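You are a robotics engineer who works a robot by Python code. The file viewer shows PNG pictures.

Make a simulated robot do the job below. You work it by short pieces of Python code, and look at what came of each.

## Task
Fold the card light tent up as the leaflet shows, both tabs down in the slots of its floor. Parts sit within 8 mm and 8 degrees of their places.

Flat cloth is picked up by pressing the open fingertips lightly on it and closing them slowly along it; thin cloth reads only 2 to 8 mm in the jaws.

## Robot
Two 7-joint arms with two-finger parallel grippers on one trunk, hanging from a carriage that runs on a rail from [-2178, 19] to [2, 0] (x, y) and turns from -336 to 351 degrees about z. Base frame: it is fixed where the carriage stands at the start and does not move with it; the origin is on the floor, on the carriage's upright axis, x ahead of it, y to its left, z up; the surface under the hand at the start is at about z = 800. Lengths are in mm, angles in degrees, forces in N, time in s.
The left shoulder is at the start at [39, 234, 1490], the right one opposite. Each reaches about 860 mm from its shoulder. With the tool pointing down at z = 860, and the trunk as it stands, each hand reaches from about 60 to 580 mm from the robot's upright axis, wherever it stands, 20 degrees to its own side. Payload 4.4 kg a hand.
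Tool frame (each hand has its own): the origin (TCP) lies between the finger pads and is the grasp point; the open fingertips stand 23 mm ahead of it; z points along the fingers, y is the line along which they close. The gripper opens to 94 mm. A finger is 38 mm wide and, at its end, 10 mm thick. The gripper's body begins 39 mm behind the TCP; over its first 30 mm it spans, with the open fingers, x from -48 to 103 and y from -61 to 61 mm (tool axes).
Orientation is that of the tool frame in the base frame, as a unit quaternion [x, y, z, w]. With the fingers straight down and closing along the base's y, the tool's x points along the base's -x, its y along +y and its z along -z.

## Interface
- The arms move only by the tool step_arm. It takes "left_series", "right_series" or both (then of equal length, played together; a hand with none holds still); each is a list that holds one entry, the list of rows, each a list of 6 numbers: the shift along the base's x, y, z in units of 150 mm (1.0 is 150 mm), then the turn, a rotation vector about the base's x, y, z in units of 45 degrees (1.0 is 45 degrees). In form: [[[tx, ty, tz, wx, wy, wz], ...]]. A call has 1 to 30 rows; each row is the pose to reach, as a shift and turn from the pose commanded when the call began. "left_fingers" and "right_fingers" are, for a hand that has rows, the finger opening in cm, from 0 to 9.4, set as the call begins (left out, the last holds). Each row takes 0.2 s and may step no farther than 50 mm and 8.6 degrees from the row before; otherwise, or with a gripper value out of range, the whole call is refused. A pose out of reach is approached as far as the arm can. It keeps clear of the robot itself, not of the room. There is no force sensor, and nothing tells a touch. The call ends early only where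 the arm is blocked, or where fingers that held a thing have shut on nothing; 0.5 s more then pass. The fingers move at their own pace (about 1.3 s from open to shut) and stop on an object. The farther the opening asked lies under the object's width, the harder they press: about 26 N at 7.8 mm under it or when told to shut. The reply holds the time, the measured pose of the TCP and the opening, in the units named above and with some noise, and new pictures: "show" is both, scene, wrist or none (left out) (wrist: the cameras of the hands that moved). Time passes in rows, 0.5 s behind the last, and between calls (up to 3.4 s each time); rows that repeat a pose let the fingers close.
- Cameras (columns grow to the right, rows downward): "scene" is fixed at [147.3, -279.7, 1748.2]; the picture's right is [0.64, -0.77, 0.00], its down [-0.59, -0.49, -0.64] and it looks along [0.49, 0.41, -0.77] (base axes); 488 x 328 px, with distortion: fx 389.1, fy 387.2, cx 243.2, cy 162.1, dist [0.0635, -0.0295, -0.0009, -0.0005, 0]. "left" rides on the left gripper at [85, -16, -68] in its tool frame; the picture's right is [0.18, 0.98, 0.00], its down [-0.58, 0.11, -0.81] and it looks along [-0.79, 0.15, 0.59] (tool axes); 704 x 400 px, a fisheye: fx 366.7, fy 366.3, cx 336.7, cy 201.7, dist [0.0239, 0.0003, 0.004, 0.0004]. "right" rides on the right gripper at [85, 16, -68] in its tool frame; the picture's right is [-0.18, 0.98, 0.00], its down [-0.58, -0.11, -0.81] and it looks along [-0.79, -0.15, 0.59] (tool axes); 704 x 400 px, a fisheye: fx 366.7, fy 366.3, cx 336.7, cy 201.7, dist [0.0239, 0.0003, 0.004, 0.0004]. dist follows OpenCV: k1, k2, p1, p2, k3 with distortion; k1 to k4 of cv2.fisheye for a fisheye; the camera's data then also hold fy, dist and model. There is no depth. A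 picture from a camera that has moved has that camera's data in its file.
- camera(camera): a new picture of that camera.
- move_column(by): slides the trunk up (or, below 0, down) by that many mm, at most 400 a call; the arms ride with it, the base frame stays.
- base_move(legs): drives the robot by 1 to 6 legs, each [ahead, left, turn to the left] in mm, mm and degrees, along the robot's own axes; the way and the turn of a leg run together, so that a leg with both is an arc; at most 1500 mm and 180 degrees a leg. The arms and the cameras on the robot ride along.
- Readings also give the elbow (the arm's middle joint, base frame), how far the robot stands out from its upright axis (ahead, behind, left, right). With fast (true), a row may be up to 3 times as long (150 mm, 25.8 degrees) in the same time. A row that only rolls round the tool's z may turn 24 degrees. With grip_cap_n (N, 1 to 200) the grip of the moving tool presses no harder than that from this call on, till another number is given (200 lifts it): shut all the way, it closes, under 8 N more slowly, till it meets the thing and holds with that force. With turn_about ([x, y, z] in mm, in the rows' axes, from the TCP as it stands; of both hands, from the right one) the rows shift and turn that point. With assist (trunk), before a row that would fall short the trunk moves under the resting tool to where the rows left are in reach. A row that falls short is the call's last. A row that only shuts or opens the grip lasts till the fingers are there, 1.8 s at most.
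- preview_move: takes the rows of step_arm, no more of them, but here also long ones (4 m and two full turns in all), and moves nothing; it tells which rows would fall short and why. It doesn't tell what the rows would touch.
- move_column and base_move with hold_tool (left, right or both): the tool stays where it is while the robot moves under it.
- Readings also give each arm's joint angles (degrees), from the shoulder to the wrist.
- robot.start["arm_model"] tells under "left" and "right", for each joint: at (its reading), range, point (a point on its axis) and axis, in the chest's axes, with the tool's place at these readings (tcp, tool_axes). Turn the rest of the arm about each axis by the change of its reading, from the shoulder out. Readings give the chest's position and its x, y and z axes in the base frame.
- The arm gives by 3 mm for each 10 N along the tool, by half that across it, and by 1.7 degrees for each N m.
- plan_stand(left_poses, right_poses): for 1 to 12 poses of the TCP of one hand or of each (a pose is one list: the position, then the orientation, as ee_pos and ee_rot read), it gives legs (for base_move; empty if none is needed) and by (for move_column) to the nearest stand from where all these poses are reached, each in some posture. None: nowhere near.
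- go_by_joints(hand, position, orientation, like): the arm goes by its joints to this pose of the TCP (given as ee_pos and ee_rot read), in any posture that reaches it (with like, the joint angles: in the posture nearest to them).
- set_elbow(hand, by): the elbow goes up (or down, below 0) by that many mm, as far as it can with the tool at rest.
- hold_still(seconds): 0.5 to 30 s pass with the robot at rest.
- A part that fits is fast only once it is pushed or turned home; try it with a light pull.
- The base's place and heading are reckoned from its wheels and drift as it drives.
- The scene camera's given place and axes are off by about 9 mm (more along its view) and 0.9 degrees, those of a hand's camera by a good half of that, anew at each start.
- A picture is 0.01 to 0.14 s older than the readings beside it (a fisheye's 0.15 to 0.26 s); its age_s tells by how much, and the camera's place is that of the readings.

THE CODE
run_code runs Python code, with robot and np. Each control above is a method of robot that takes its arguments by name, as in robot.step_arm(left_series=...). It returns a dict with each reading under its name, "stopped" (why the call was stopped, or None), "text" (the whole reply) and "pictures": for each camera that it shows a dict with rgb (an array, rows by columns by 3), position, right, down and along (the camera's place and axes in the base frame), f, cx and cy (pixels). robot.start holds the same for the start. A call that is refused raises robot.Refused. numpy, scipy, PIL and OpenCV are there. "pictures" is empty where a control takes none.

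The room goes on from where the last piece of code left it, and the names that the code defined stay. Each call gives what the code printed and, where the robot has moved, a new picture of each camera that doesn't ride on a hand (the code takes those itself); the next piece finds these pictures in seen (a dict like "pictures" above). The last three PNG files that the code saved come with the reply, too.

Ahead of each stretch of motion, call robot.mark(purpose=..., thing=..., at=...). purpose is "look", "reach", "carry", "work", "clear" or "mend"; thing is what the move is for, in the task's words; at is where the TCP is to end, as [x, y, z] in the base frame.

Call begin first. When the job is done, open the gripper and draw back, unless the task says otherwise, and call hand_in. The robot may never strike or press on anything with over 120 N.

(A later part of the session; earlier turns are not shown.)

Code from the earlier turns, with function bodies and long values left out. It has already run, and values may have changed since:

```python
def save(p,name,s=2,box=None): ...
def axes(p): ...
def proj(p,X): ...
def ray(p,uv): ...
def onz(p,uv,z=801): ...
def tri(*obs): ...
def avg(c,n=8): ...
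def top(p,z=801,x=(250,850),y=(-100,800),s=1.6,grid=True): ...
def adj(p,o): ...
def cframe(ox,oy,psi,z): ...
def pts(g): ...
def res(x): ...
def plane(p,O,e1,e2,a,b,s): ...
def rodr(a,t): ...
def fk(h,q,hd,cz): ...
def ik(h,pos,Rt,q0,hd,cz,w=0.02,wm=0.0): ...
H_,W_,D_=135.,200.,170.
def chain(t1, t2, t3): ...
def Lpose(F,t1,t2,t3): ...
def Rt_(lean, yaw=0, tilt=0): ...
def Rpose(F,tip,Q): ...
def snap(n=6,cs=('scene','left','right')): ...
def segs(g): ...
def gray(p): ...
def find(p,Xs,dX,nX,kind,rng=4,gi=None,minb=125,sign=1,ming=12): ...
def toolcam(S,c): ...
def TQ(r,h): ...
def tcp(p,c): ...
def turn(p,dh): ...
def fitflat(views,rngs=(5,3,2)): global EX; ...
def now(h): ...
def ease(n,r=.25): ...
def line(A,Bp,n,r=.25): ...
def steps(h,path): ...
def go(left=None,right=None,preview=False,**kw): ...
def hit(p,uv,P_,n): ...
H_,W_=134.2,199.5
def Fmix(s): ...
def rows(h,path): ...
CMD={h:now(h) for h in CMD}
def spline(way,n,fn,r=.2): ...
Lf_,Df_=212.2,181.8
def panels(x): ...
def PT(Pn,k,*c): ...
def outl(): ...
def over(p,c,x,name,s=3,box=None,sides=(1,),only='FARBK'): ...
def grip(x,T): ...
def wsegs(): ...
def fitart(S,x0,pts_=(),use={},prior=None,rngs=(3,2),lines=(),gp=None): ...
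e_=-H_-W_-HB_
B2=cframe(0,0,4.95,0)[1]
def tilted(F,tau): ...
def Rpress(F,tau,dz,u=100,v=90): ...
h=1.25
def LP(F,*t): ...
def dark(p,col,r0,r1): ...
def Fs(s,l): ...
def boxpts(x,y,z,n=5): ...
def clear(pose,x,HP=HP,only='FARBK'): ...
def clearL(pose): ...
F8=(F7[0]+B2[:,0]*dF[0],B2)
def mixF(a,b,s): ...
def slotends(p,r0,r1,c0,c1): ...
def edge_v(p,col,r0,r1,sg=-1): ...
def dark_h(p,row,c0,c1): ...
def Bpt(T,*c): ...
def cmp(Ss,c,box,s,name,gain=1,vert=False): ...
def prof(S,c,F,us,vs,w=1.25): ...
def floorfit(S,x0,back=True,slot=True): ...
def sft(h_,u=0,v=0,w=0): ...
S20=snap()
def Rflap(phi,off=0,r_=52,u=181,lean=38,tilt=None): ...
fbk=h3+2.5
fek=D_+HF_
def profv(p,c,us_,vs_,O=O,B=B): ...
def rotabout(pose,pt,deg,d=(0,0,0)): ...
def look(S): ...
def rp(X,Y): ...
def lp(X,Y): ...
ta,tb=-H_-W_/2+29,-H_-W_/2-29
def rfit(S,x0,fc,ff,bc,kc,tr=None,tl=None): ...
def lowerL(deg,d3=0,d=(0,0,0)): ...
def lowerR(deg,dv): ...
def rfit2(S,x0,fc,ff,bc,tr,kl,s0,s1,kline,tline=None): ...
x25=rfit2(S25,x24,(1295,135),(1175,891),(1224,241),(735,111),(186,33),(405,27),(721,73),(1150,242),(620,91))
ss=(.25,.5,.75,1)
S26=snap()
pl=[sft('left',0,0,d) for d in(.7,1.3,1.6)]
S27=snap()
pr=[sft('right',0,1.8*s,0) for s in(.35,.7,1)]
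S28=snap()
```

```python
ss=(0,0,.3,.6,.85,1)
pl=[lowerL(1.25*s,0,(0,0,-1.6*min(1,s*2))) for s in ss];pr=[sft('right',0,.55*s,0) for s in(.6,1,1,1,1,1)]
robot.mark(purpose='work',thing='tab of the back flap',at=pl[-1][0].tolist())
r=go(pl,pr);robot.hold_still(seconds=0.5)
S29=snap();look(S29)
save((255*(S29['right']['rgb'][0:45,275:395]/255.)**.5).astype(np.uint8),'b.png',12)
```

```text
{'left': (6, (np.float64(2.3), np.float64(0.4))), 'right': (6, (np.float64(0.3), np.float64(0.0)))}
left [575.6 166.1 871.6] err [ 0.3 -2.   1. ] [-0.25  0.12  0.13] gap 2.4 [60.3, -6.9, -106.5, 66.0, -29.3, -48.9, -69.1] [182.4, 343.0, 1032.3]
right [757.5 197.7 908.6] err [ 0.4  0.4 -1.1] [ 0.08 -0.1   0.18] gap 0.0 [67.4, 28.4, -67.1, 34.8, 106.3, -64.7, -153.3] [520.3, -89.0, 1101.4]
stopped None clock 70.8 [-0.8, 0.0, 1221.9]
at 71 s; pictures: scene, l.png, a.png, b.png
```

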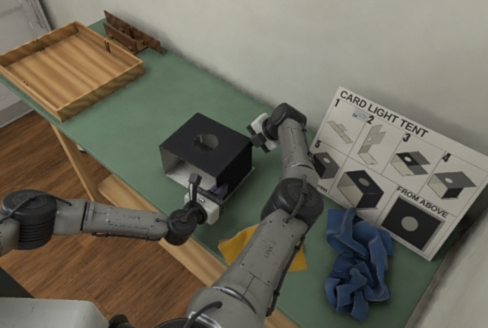

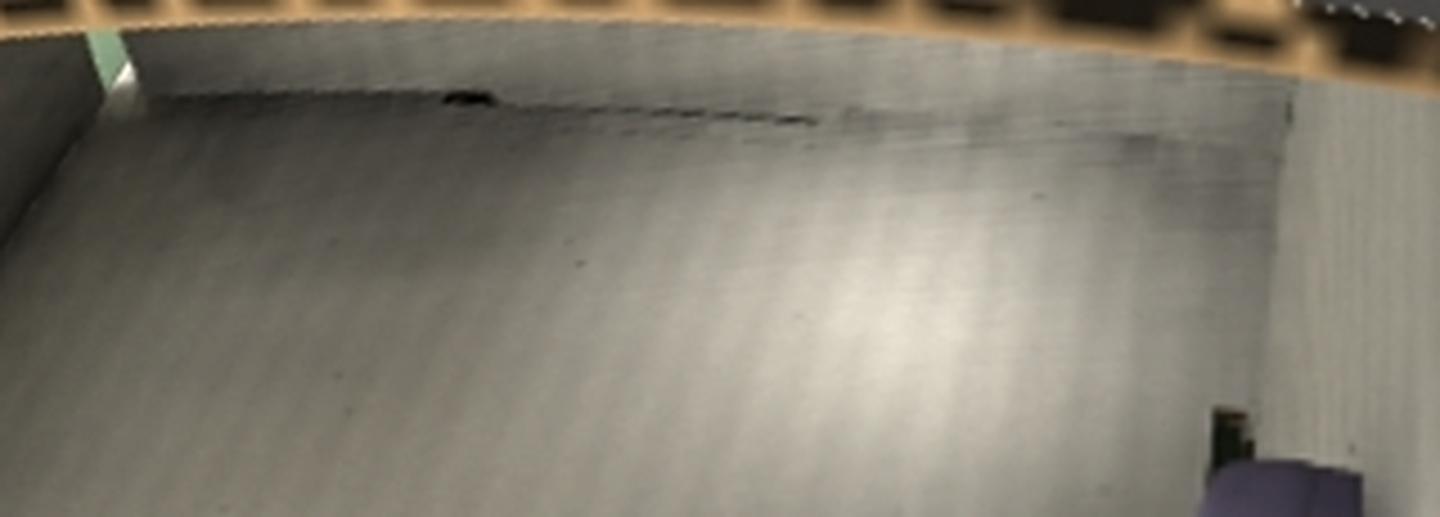

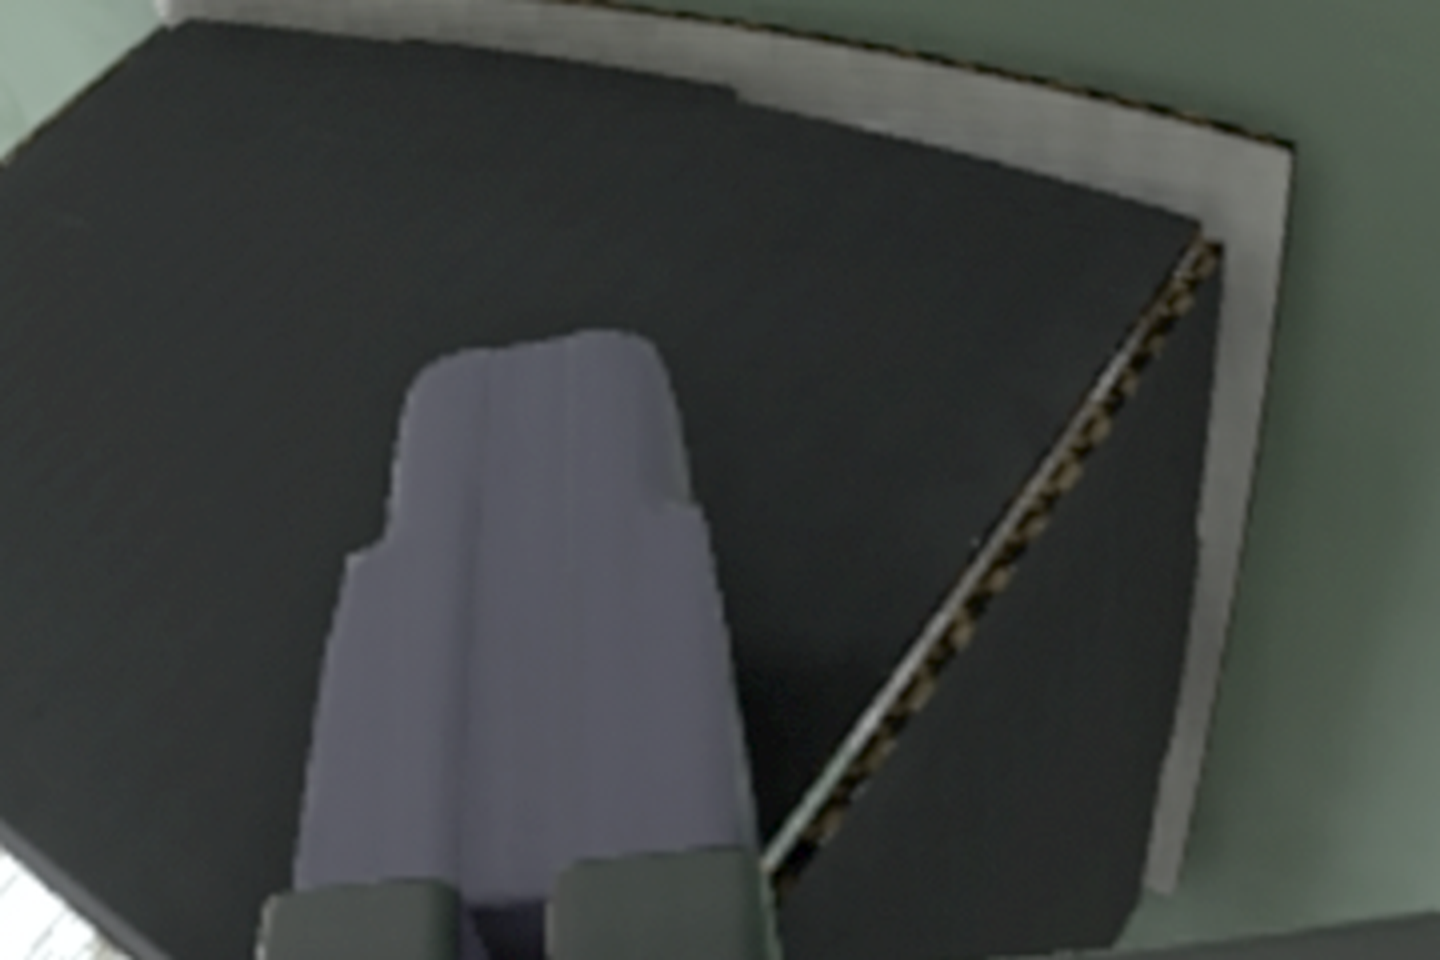

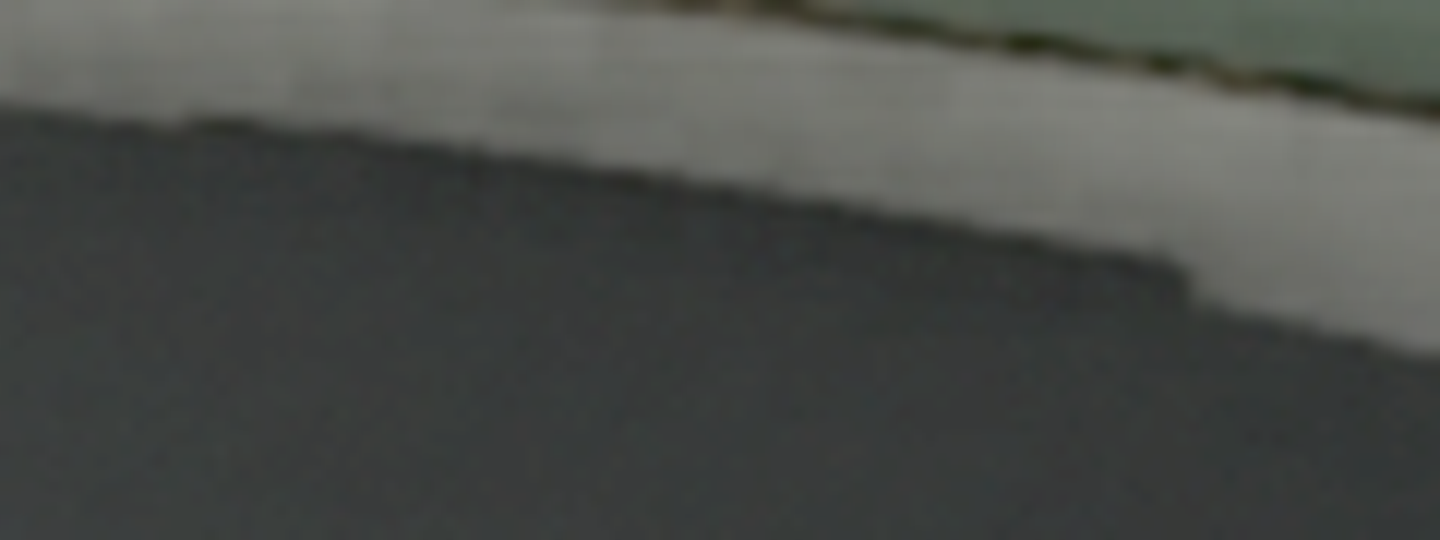

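```python
uf=np.arange(195,222,.25)
def edgepos(f,xs,lo,hi,sg=-1):
    d=sg*np.gradient(f);m=(xs>lo)&(xs<hi);j=np.argmax(np.where(m,d,-9));w=np.clip(d-.6*d[j],0,None)*(abs(xs-xs[j])<3);return round((w*xs).sum()/w.sum(),1)
for n in(20,21,22,23,24,25,26,27,28,29):
    S=globals()['S%d'%n];vf=np.arange(-12,12,.25);ur=np.arange(-15,15,.25)
    rg=dict(S['scene']);rg['rgb']=(128+S['scene']['rgb'][...,:1].astype(float)*1.3-S['scene']['rgb'][...,1:2])
    print(n,'floor end',edgepos(prof(S,'scene',F8,uf,np.arange(35,165.)),uf,205,218),'front',edgepos(profv(S['scene'],'scene',np.arange(15,65.),vf,F8[0]+[0,0,1.25],B2),vf,-9,9,1),'roof left',edgepos(prof(S,'scene',F8,ur,np.arange(20,150.),135.5),ur,-12,12),'floor left',edgepos(prof({'scene':rg},'scene',(F8[0]+[0,0,0],B2),ur,np.array([-2.]),20),ur,-12,12,1))
x29=rfit2(S29,x25,(1291,154),(1175,893),(1222,243),(735,87),(190,19),(405,38),None,(1150,209)) if 0 else None
pp=[('right','F',(Lf_,Df_,h),rp(1291,154)),('right','F',(Lf_,0,h),rp(1175,893)),('right','B',(e_,D_,-h),rp(1222,243)),('right','K',(-H_-2.3,fek,-h),rp(190,19)),('right','K',(fbk,fek,-h),rp(1201,223)),('right','F',(68.7,172,h),rp(403,38))]
x29=fitart(S29,x25,pp,{},prior=[10,10,2,1,.4,.4,1,2,2,10]);Pn=panels(x29)
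print([(Pn['F'][1].T@(PT(Pn,*a)-Pn['F'][0])).round(1) for a in[('B',e_,D_,0),('K',fbk,fek,0),('K',ta,fek+2.6,0),('K',tb,fek+2.6,0)]])
save(np.clip(S29['left']['rgb'][10:45,125:245]*1.8,0,255).astype(np.uint8),'l.png',12)
```

```text
20 floor end 212.2 front 2.5 roof left 1.5 floor left 13.1
21 floor end 212.7 front 2.1 roof left 2.4 floor left 13.2
22 floor end 212.0 front -0.7 roof left -0.0 floor left 12.6
23 floor end 211.2 front -2.3 roof left 1.2 floor left 13.0
24 floor end 210.0 front -0.7 roof left 1.4 floor left 10.8
25 floor end 207.9 front -0.4 roof left -1.4 floor left 9.0
26 floor end 207.4 front -0.3 roof left -1.9 floor left 8.8
27 floor end 207.1 front 0.2 roof left -2.3 floor left 7.8
28 floor end 206.8 front 0.4 roof left -2.1 floor left 8.7
29 floor end 206.2 front 0.7 roof left -1.2 floor left 7.3
right F (212.2, 181.8, 1.25) [ 0.1 -0.4]
right F (212.2, 0, 1.25) [-0.1  0.2]
right B (-467.0, 170.0, -1.25) [0. 0.]
right K (-136.5, 303.3, -1.25) [-0.8  0.1]
right K (-331.2, 303.3, -1.25) [0.  0.2]
right F (68.7, 172, 1.25) [0.5 0.3]
x [ 5.468e+02  3.711e+02  8.026e+02  5.300e+00  5.000e-01 -1.000e-01
  9.110e+01  8.720e+01  9.040e+01  8.970e+01]
sd [0.8 0.8 0.9 0.2 0.3 0.3 0.3 0.3 0.3 0.3]
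[array([204.9, 170. ,   6.6]), array([203.4, 170.6,   6.6]), array([ 77.2, 170.6,   0.4]), array([135.2, 170.6,   2. ])]
at 71 s; pictures: l.png
```

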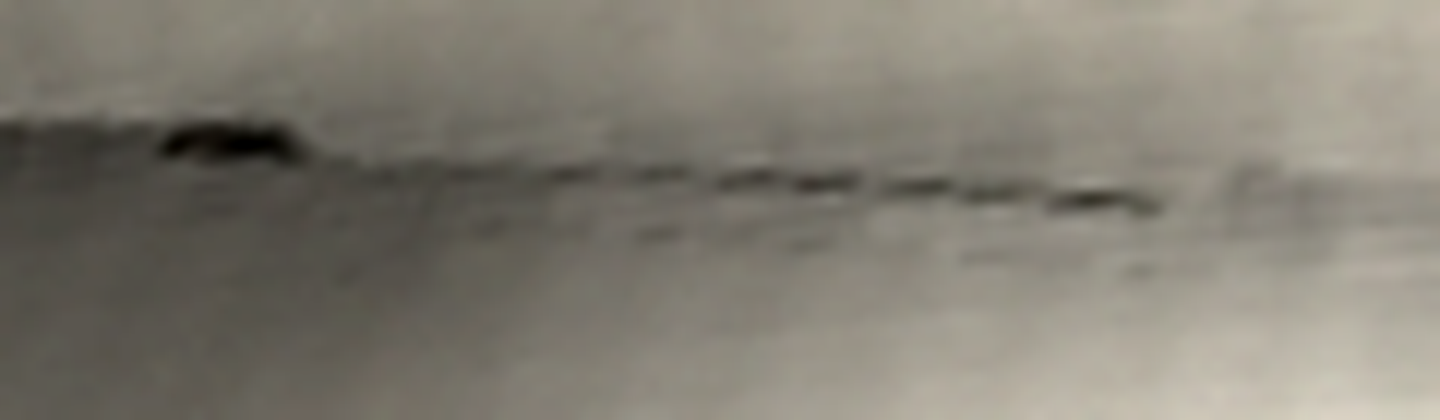

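```python
pr=[sft('right',0,5*s,0) for s in(.3,.7,1)]
robot.mark(purpose='clear',thing='back flap of the card light tent',at=pr[-1][0].tolist())
r=go(None,pr);robot.hold_still(seconds=0.5)
S30=snap();look(S30)
```

```text
{'right': (3, (np.float64(2.0), np.float64(0.0)))}
right [760.9 197.4 909.6] err [-1.2 -0.3 -0.1] [ 0.01 -0.04  0.16] gap 0.0 [67.9, 27.4, -66.7, 32.3, 106.5, -65.5, -154.7] [522.1, -84.4, 1101.1]
stopped None clock 72.4 [-0.8, 0.0, 1221.9]
at 73 s; pictures: scene, l.png, a.png
```

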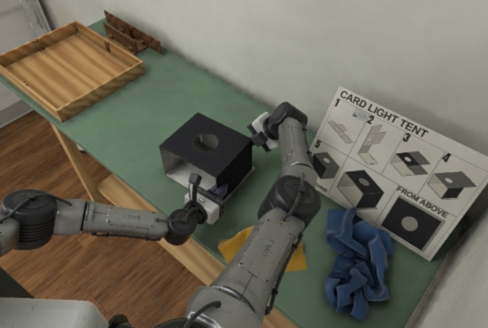

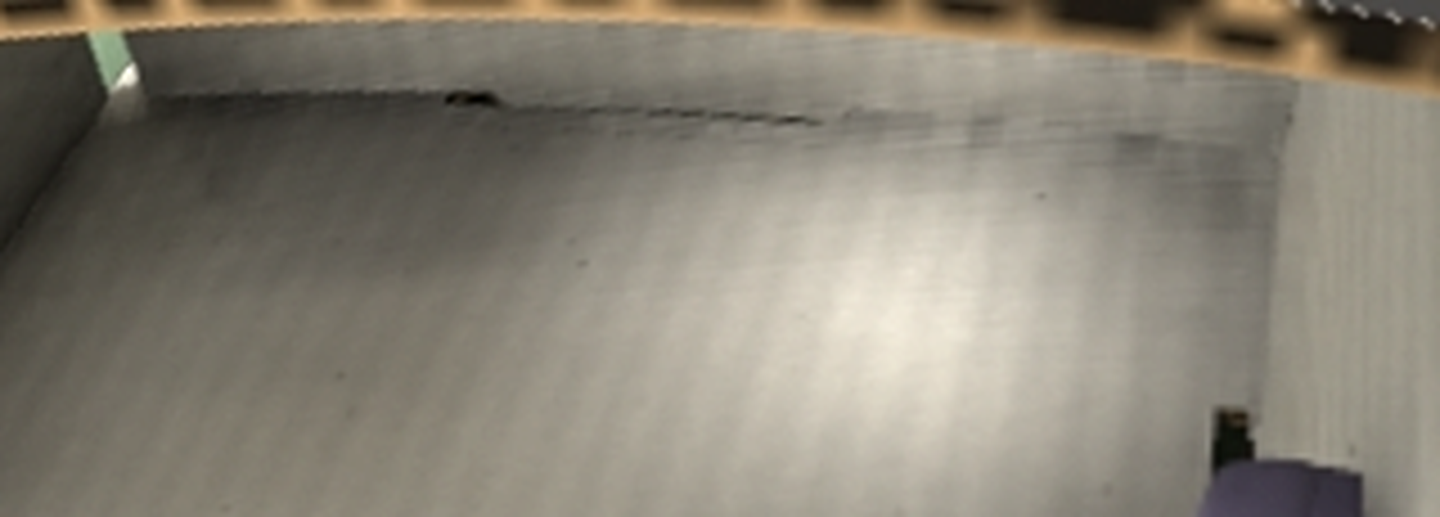

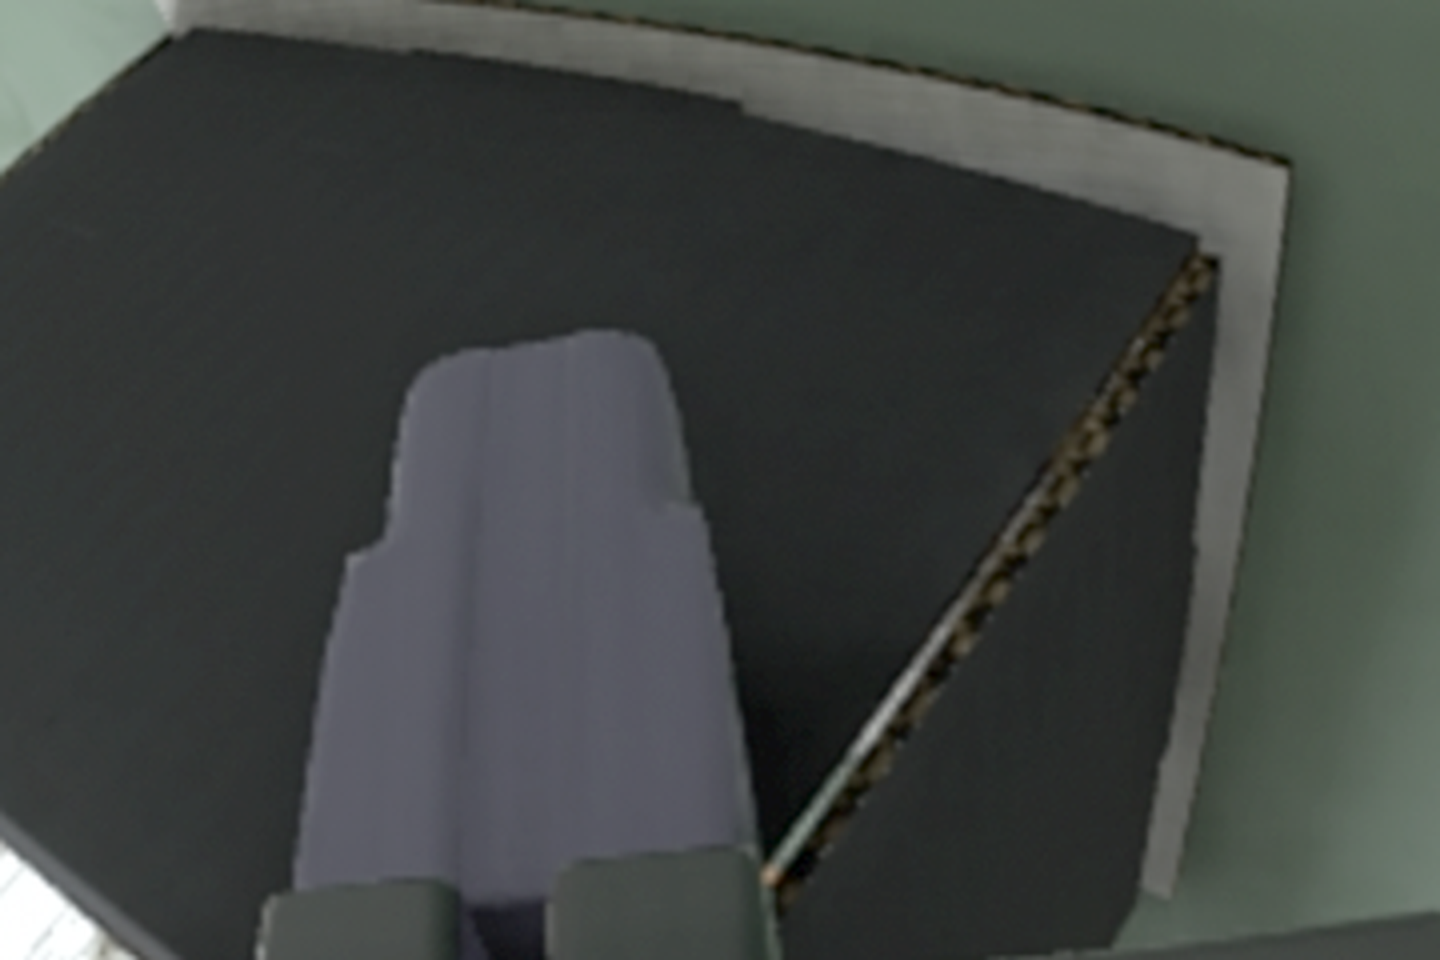

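```python
tp=B2.T@(CMD['right'][0]+CMD['right'][1]@[0,0,23]-F8[0]);print(tp)
pr,wr=spline([[*tp,38,6],(tp[0],tp[1]+7,128,38,5),(160,190,166,37,3),(85,138,174,36,1),(14,94,160,35,0),(10,90,137.5,35,0)],13,lambda w:Rpose(F8,w[:3],Rt_(w[3],0,w[4])),.3)
xx=[*(F8[0]-6*B2[:,0]),5.1,0,0,91.1,87.3,90.4,90]
print([min(clear(p_,xx,only='RBK').values()) for p_ in pr],min(clearL(p_) for p_ in pr))
pv=robot.preview_move(right_series=rows('right',pr))['text'];print(pv)
if pv.startswith('every'):
    robot.mark(purpose='work',thing='roof of the card light tent',at=pr[-1][0].tolist())
    r=go(None,pr);robot.hold_still(seconds=0.5)
    S31=snap()
    def lookL(Ss):
        cmp(Ss,'left',(40,0,360,105),4.5,'l.png',1.6,True);S=Ss[-1]
        print('floor end',edgepos(prof(S,'scene',F8,uf,np.arange(35,120.)),uf,198,218))
    lookL([S30,S31])
```

```text
[170.44826325 196.17747948  88.57560827]
[7, 10, 11, 14, 23, 26, 28, 29, 28, 24, 17, 3, 0] 63
every row is in reach
{'right': (13, (np.float64(28.2), np.float64(1.4)))}
right [640.3 349.6 962.4] err [-0.1  0.4  2.9] [0.42 0.11 0.09] gap 0.0 [72.8, 21.5, -77.1, 56.5, 90.2, -54.8, -120.0] [512.3, -40.2, 1123.3]
stopped None clock 75.8 [-0.5, 0.1, 1222.6]
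floor end 206.4
at 76 s; pictures: scene, l.png
```

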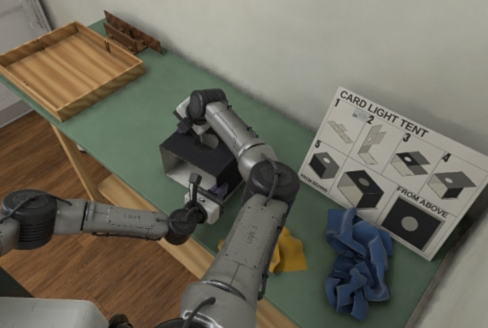

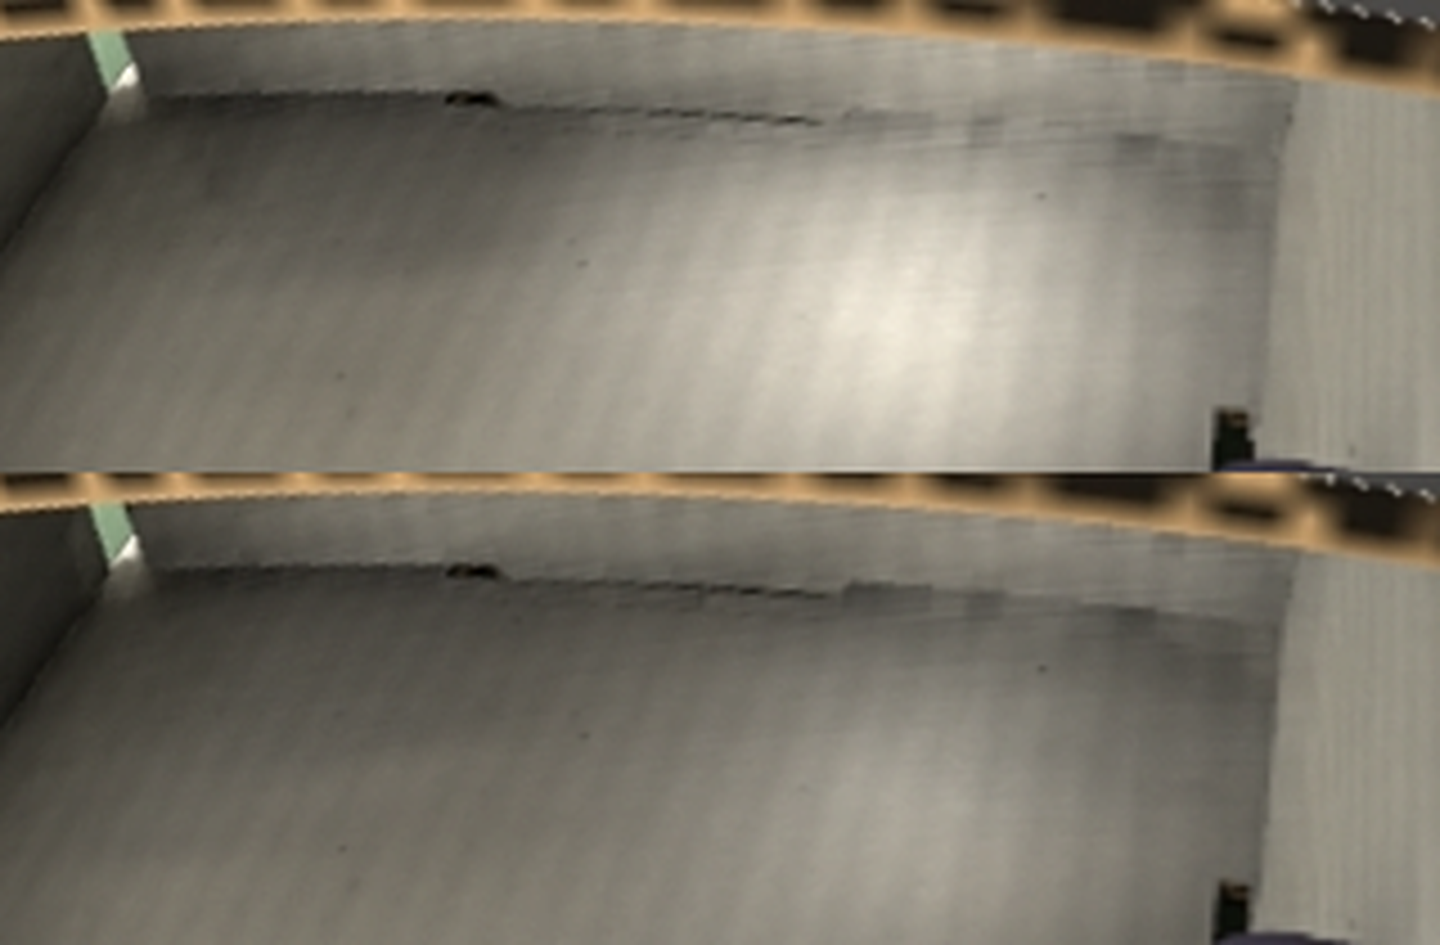

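```python
ss=(.2,.5,.8,1)
pl=[sft('left',-3.7*s,0,0) for s in ss];pr=[sft('right',-4.2*s,0,-.5*s) for s in ss]
robot.mark(purpose='work',thing='both tabs of the card light tent',at=pl[-1][0].tolist())
r=go(pl,pr);robot.hold_still(seconds=0.5)
S32=snap();lookL([S31,S32])
```

```text
{'left': (4, (np.float64(1.1), np.float64(0.0))), 'right': (4, (np.float64(1.3), np.float64(0.0)))}
left [577.8 172.5 869.9] err [ 2.7  0.7 -0.8] [-0.12  0.15 -0.05] gap 2.4 [60.3, -6.5, -106.5, 65.6, -29.8, -48.2, -68.7] [181.7, 341.4, 1032.1]
right [640.5 355.9 961.6] err [0.4 2.5 2.7] [0.41 0.17 0.09] gap 0.0 [72.9, 20.5, -76.9, 55.0, 90.3, -54.9, -120.6] [511.6, -33.0, 1121.4]
stopped None clock 77.7 [-0.3, 0.1, 1222.4]
floor end 205.3
at 78 s; pictures: scene, l.png
```

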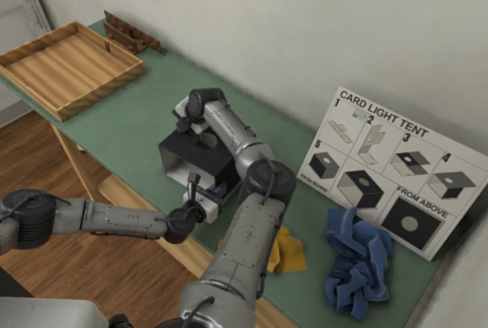

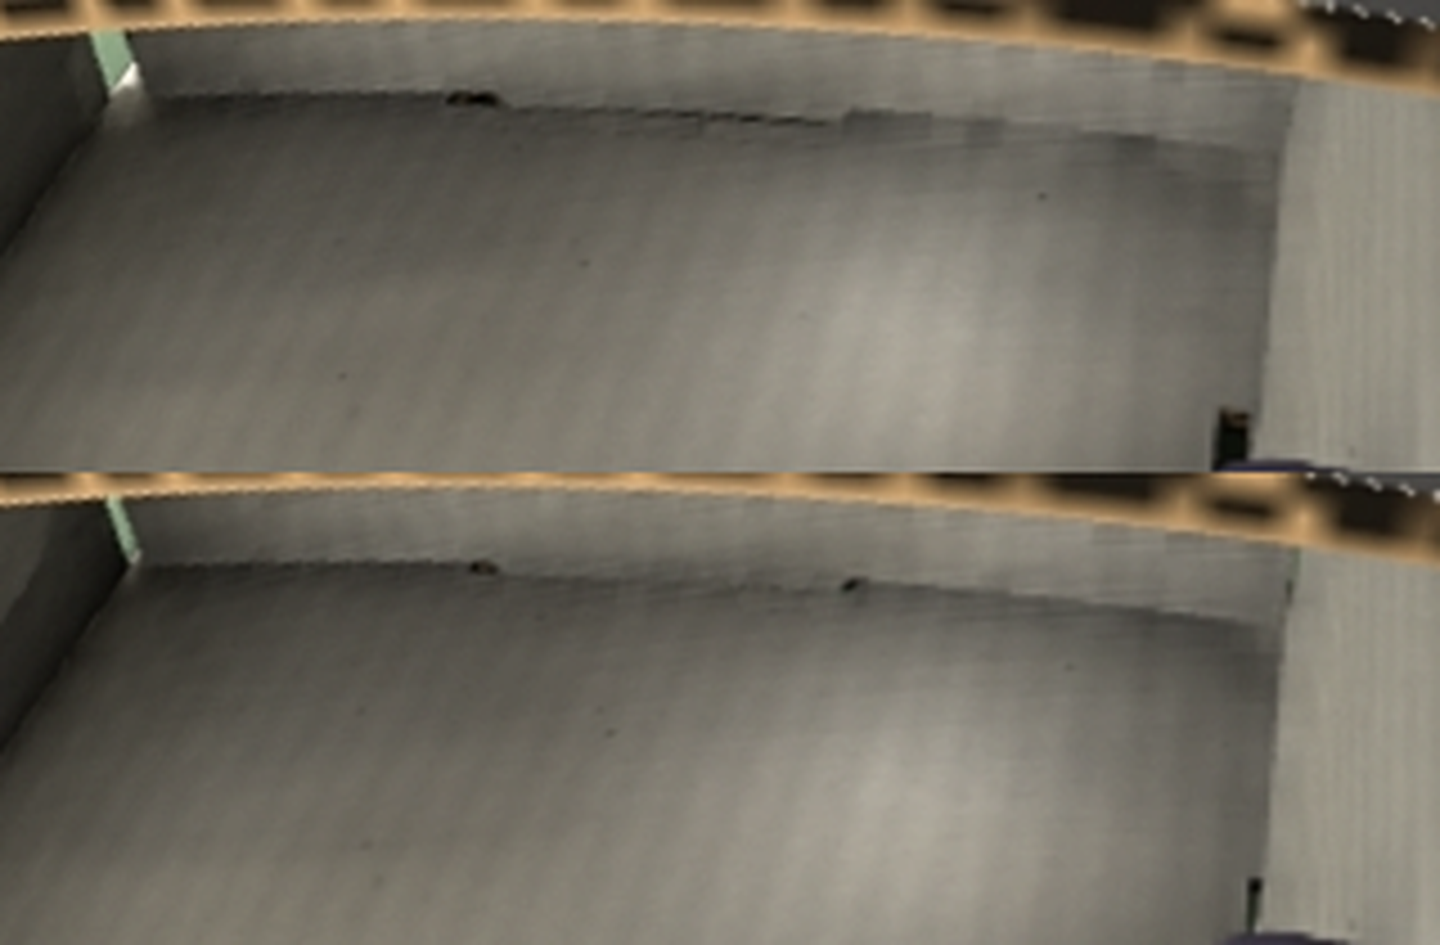

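```python
pl=[sft('left',0,0,-d) for d in(1.5,3,4.2,4.8)]
robot.mark(purpose='work',thing='both tabs of the card light tent',at=pl[-1][0].tolist())
r=go(pl);robot.hold_still(seconds=0.5)
S33=snap();lookL([S32,S33]);cmp([S20,S32,S33],'left',(295,10,355,115),8,'a.png',1.7)
```

```text
{'left': (4, (np.float64(1.5), np.float64(0.0)))}
left [575.7 172.4 866.9] err [0.7 0.6 1. ] [ 0.4   0.11 -0.  ] gap 2.4 [60.1, -6.7, -106.7, 65.1, -30.2, -48.1, -68.7] [185.5, 339.7, 1030.7]
stopped None clock 79.2 [-0.2, -0.1, 1222.5]
floor end 204.9
at 80 s; pictures: scene, l.png, a.png
```

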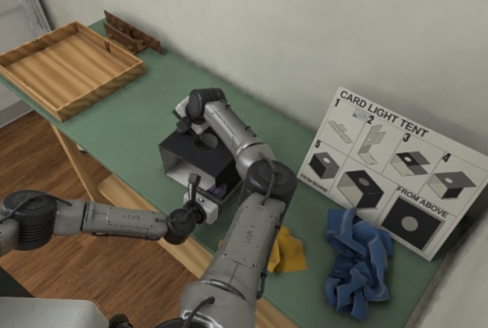

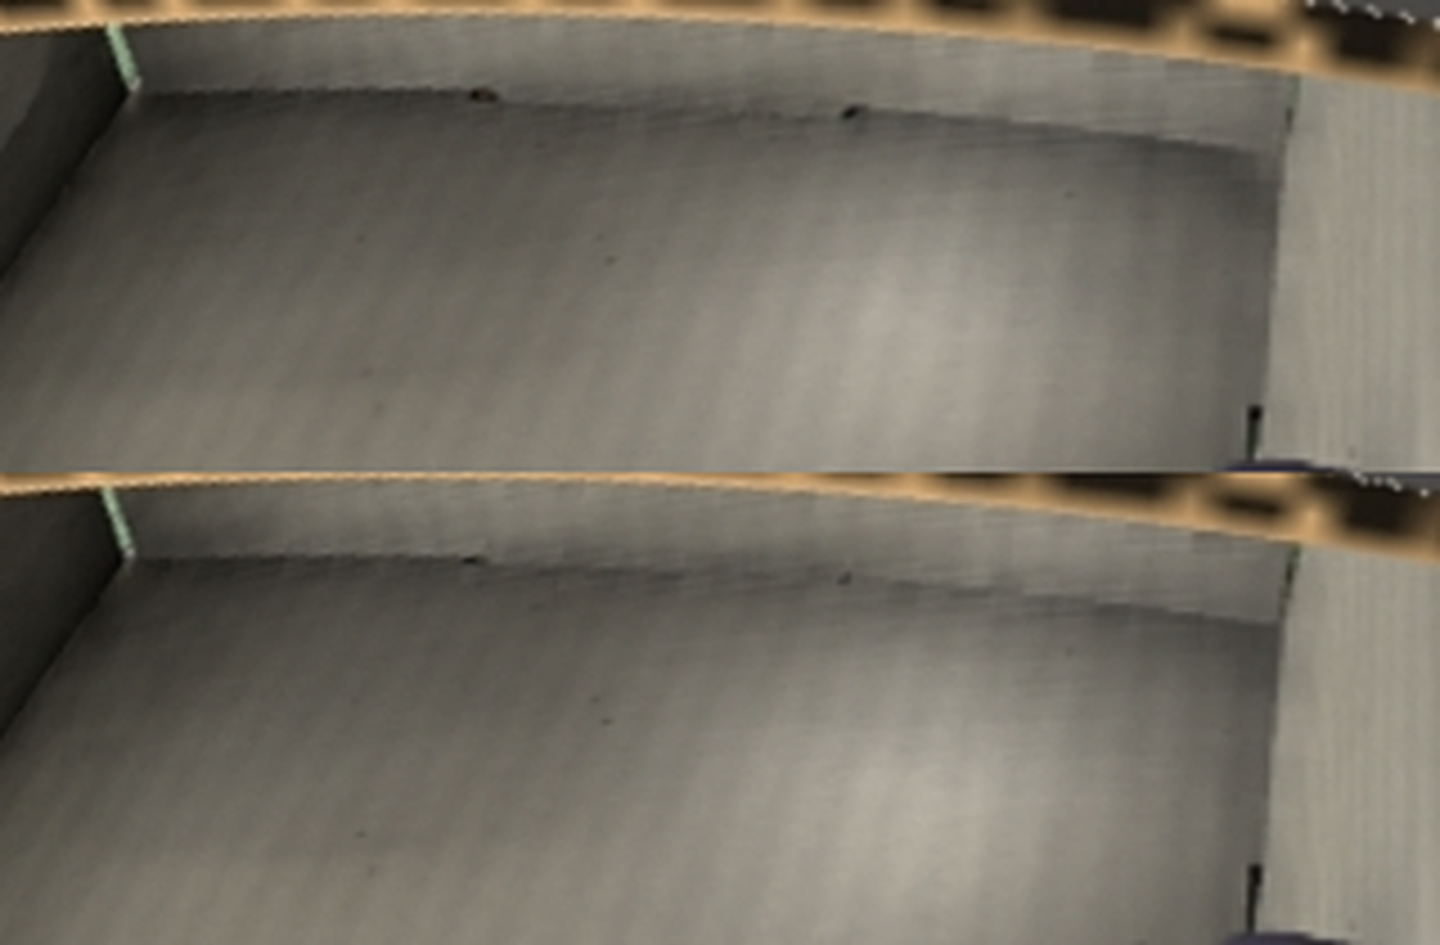

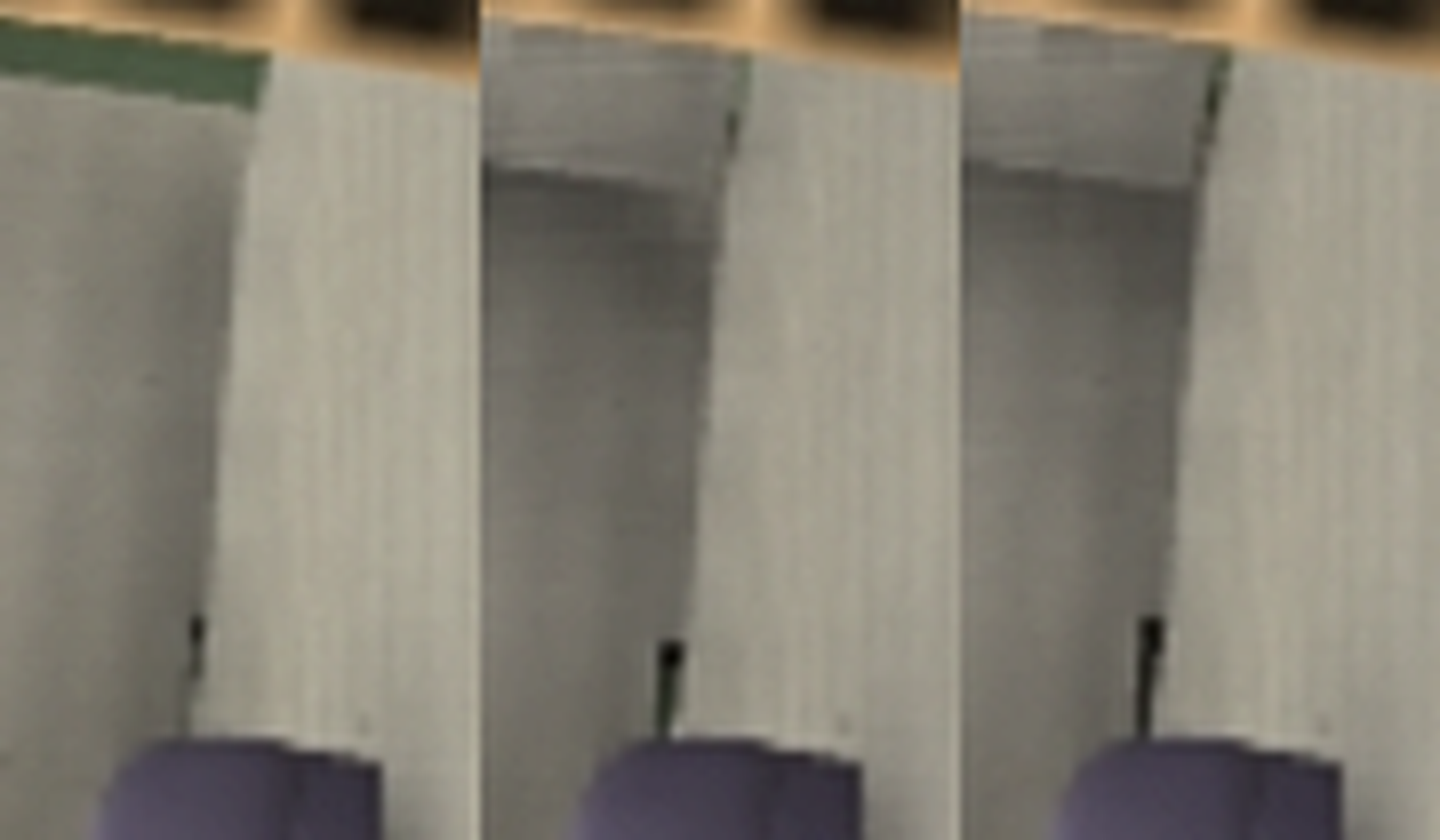

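```python
F9=(F8[0]-7*B2[:,0],B2)
tp=B2.T@(CMD['right'][0]+CMD['right'][1]@[0,0,23]-F9[0]);print(tp)
pr,wr=spline([tp,(18,92,156),(95,116,166),(172,140,157),(178,142,136)],11,lambda w:Rpose(F9,w,Rt_(35)),.4)
pr.append((pr[-1][0]-[0,0,1],pr[-1][1]))
print(wr.round())
robot.mark(purpose='work',thing='both tabs of the card light tent',at=pr[-1][0].tolist())
r=go(None,pr)
S34=snap();lookL([S33,S34]);save((255*(S34['right']['rgb']/255.)**.6).astype(np.uint8),'r.png')
```

```text
[ 12.8  90.  137. ]
[[ 13.  90. 144.]
 [ 18.  92. 156.]
 [ 35.  97. 161.]
 [ 58. 105. 164.]
 [ 83. 112. 166.]
 [109. 120. 166.]
 [134. 128. 164.]
 [157. 135. 161.]
 [174. 141. 155.]
 [178. 142. 143.]
 [178. 142. 136.]]
{'right': (12, (np.float64(26.3), np.float64(0.0)))}
right [706.5 195.  961.8] err [0.3 1.7 4.9] [0.56 0.14 0.29] gap 0.0 [69.2, 41.5, -73.9, 67.7, 97.5, -57.4, -130.8] [534.3, -172.7, 1125.2]
stopped None clock 82.3 [-0.2, 0.1, 1222.6]
floor end 205.4
at 82 s; pictures: scene, l.png, r.png
```

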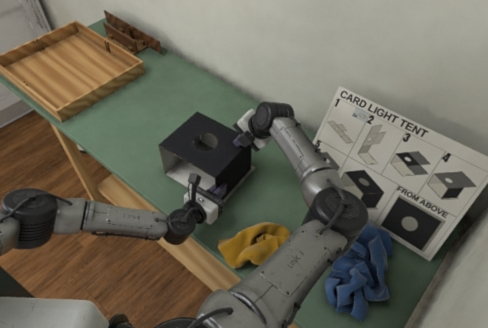

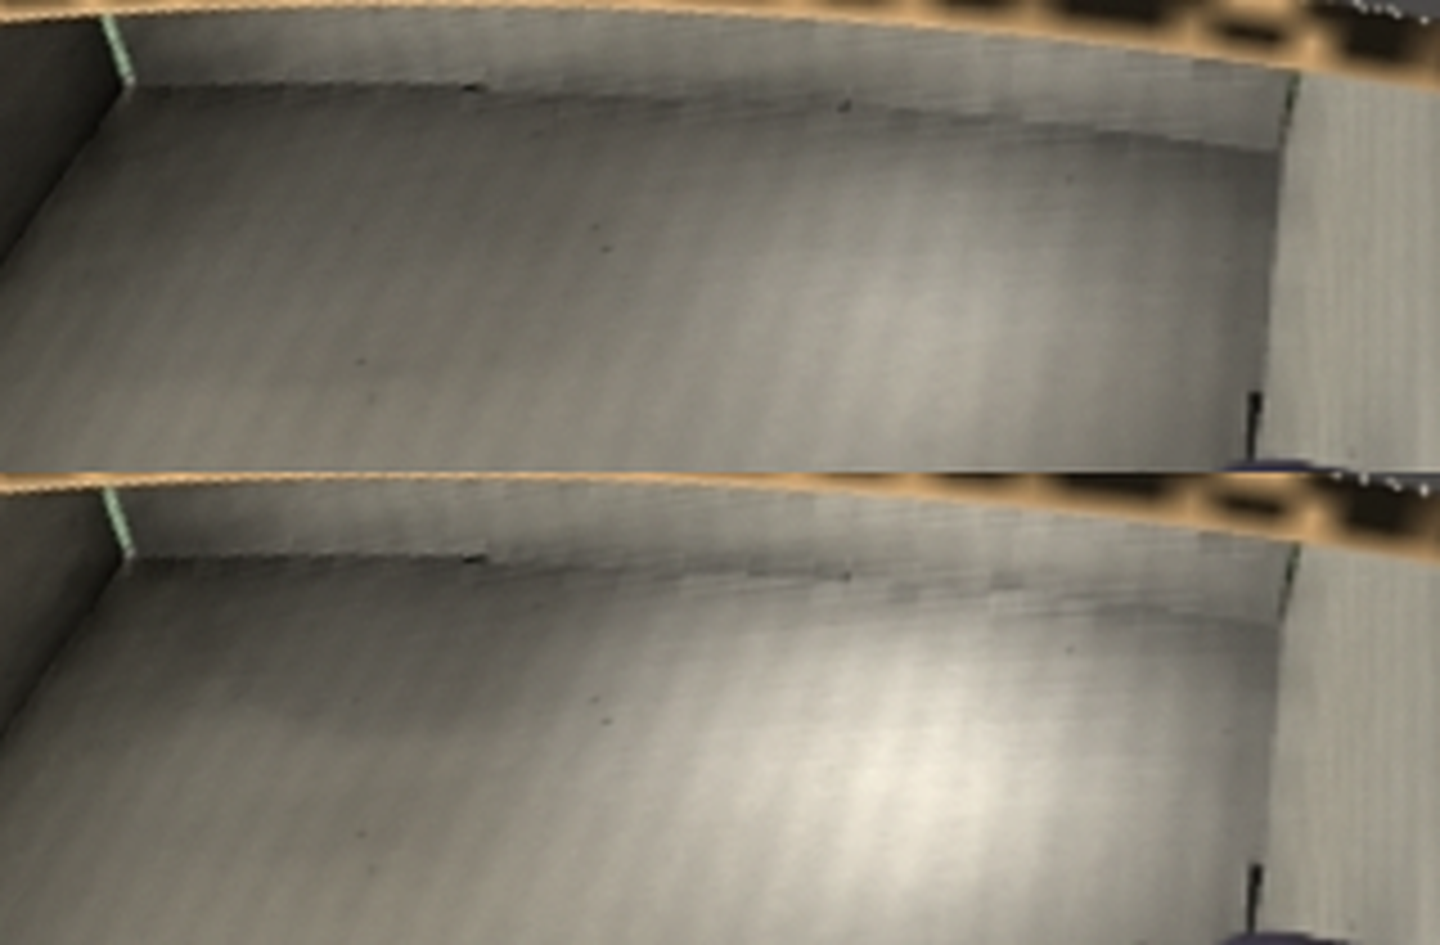

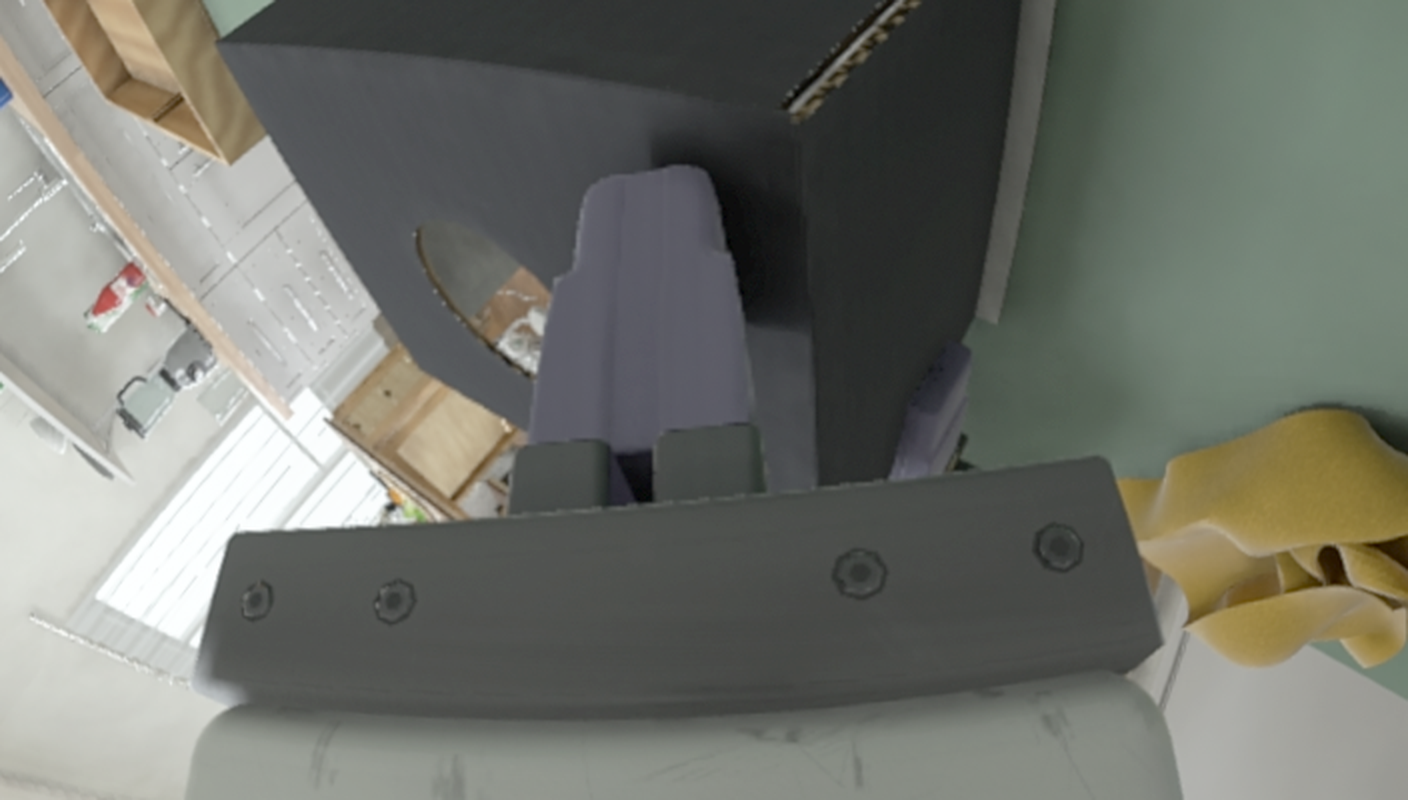

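```python
robot.mark(purpose='clear',thing='card light tent',at=CMD['left'][0].tolist())
r=go([CMD['left']],left_fingers=4.5);robot.hold_still(seconds=0.5)
S35=snap()
pr=[sft('right',0,0,d) for d in(2,4,5.5,6.7,7.5)]
robot.mark(purpose='clear',thing='card light tent',at=pr[-1][0].tolist())
r=go(None,pr);robot.hold_still(seconds=1.0)
S36=snap();lookL([S35,S36]);save(S36['left'],'a.png')
save(np.vstack([(255*(S['right']['rgb'][:200]/255.)**.6).astype(np.uint8) for S in(S35,S36)]),'r.png')
```

```text
{'left': (1, (np.float64(0.0), np.float64(0.0)))}
left [575.  171.5 863.6] err [-0.1 -0.3 -2.2] [ 0.09  0.15 -0.04] gap 44.7 [60.3, -6.8, -107.7, 65.0, -30.2, -48.4, -67.4] [182.9, 345.7, 1030.0]
stopped None clock 84.1 [-0.3, 0.0, 1222.3]
{'right': (5, (np.float64(2.0), np.float64(0.0)))}
right [705.3 193.8 963.2] err [-0.8  0.6 -1.3] [0.12 0.21 0.23] gap 0.0 [69.4, 41.8, -73.9, 68.2, 97.1, -57.8, -130.1] [534.8, -172.1, 1126.9]
stopped None clock 85.8 [-0.9, -0.1, 1222.2]
floor end 205.7
at 87 s; pictures: scene, l.png, a.png, r.png
```

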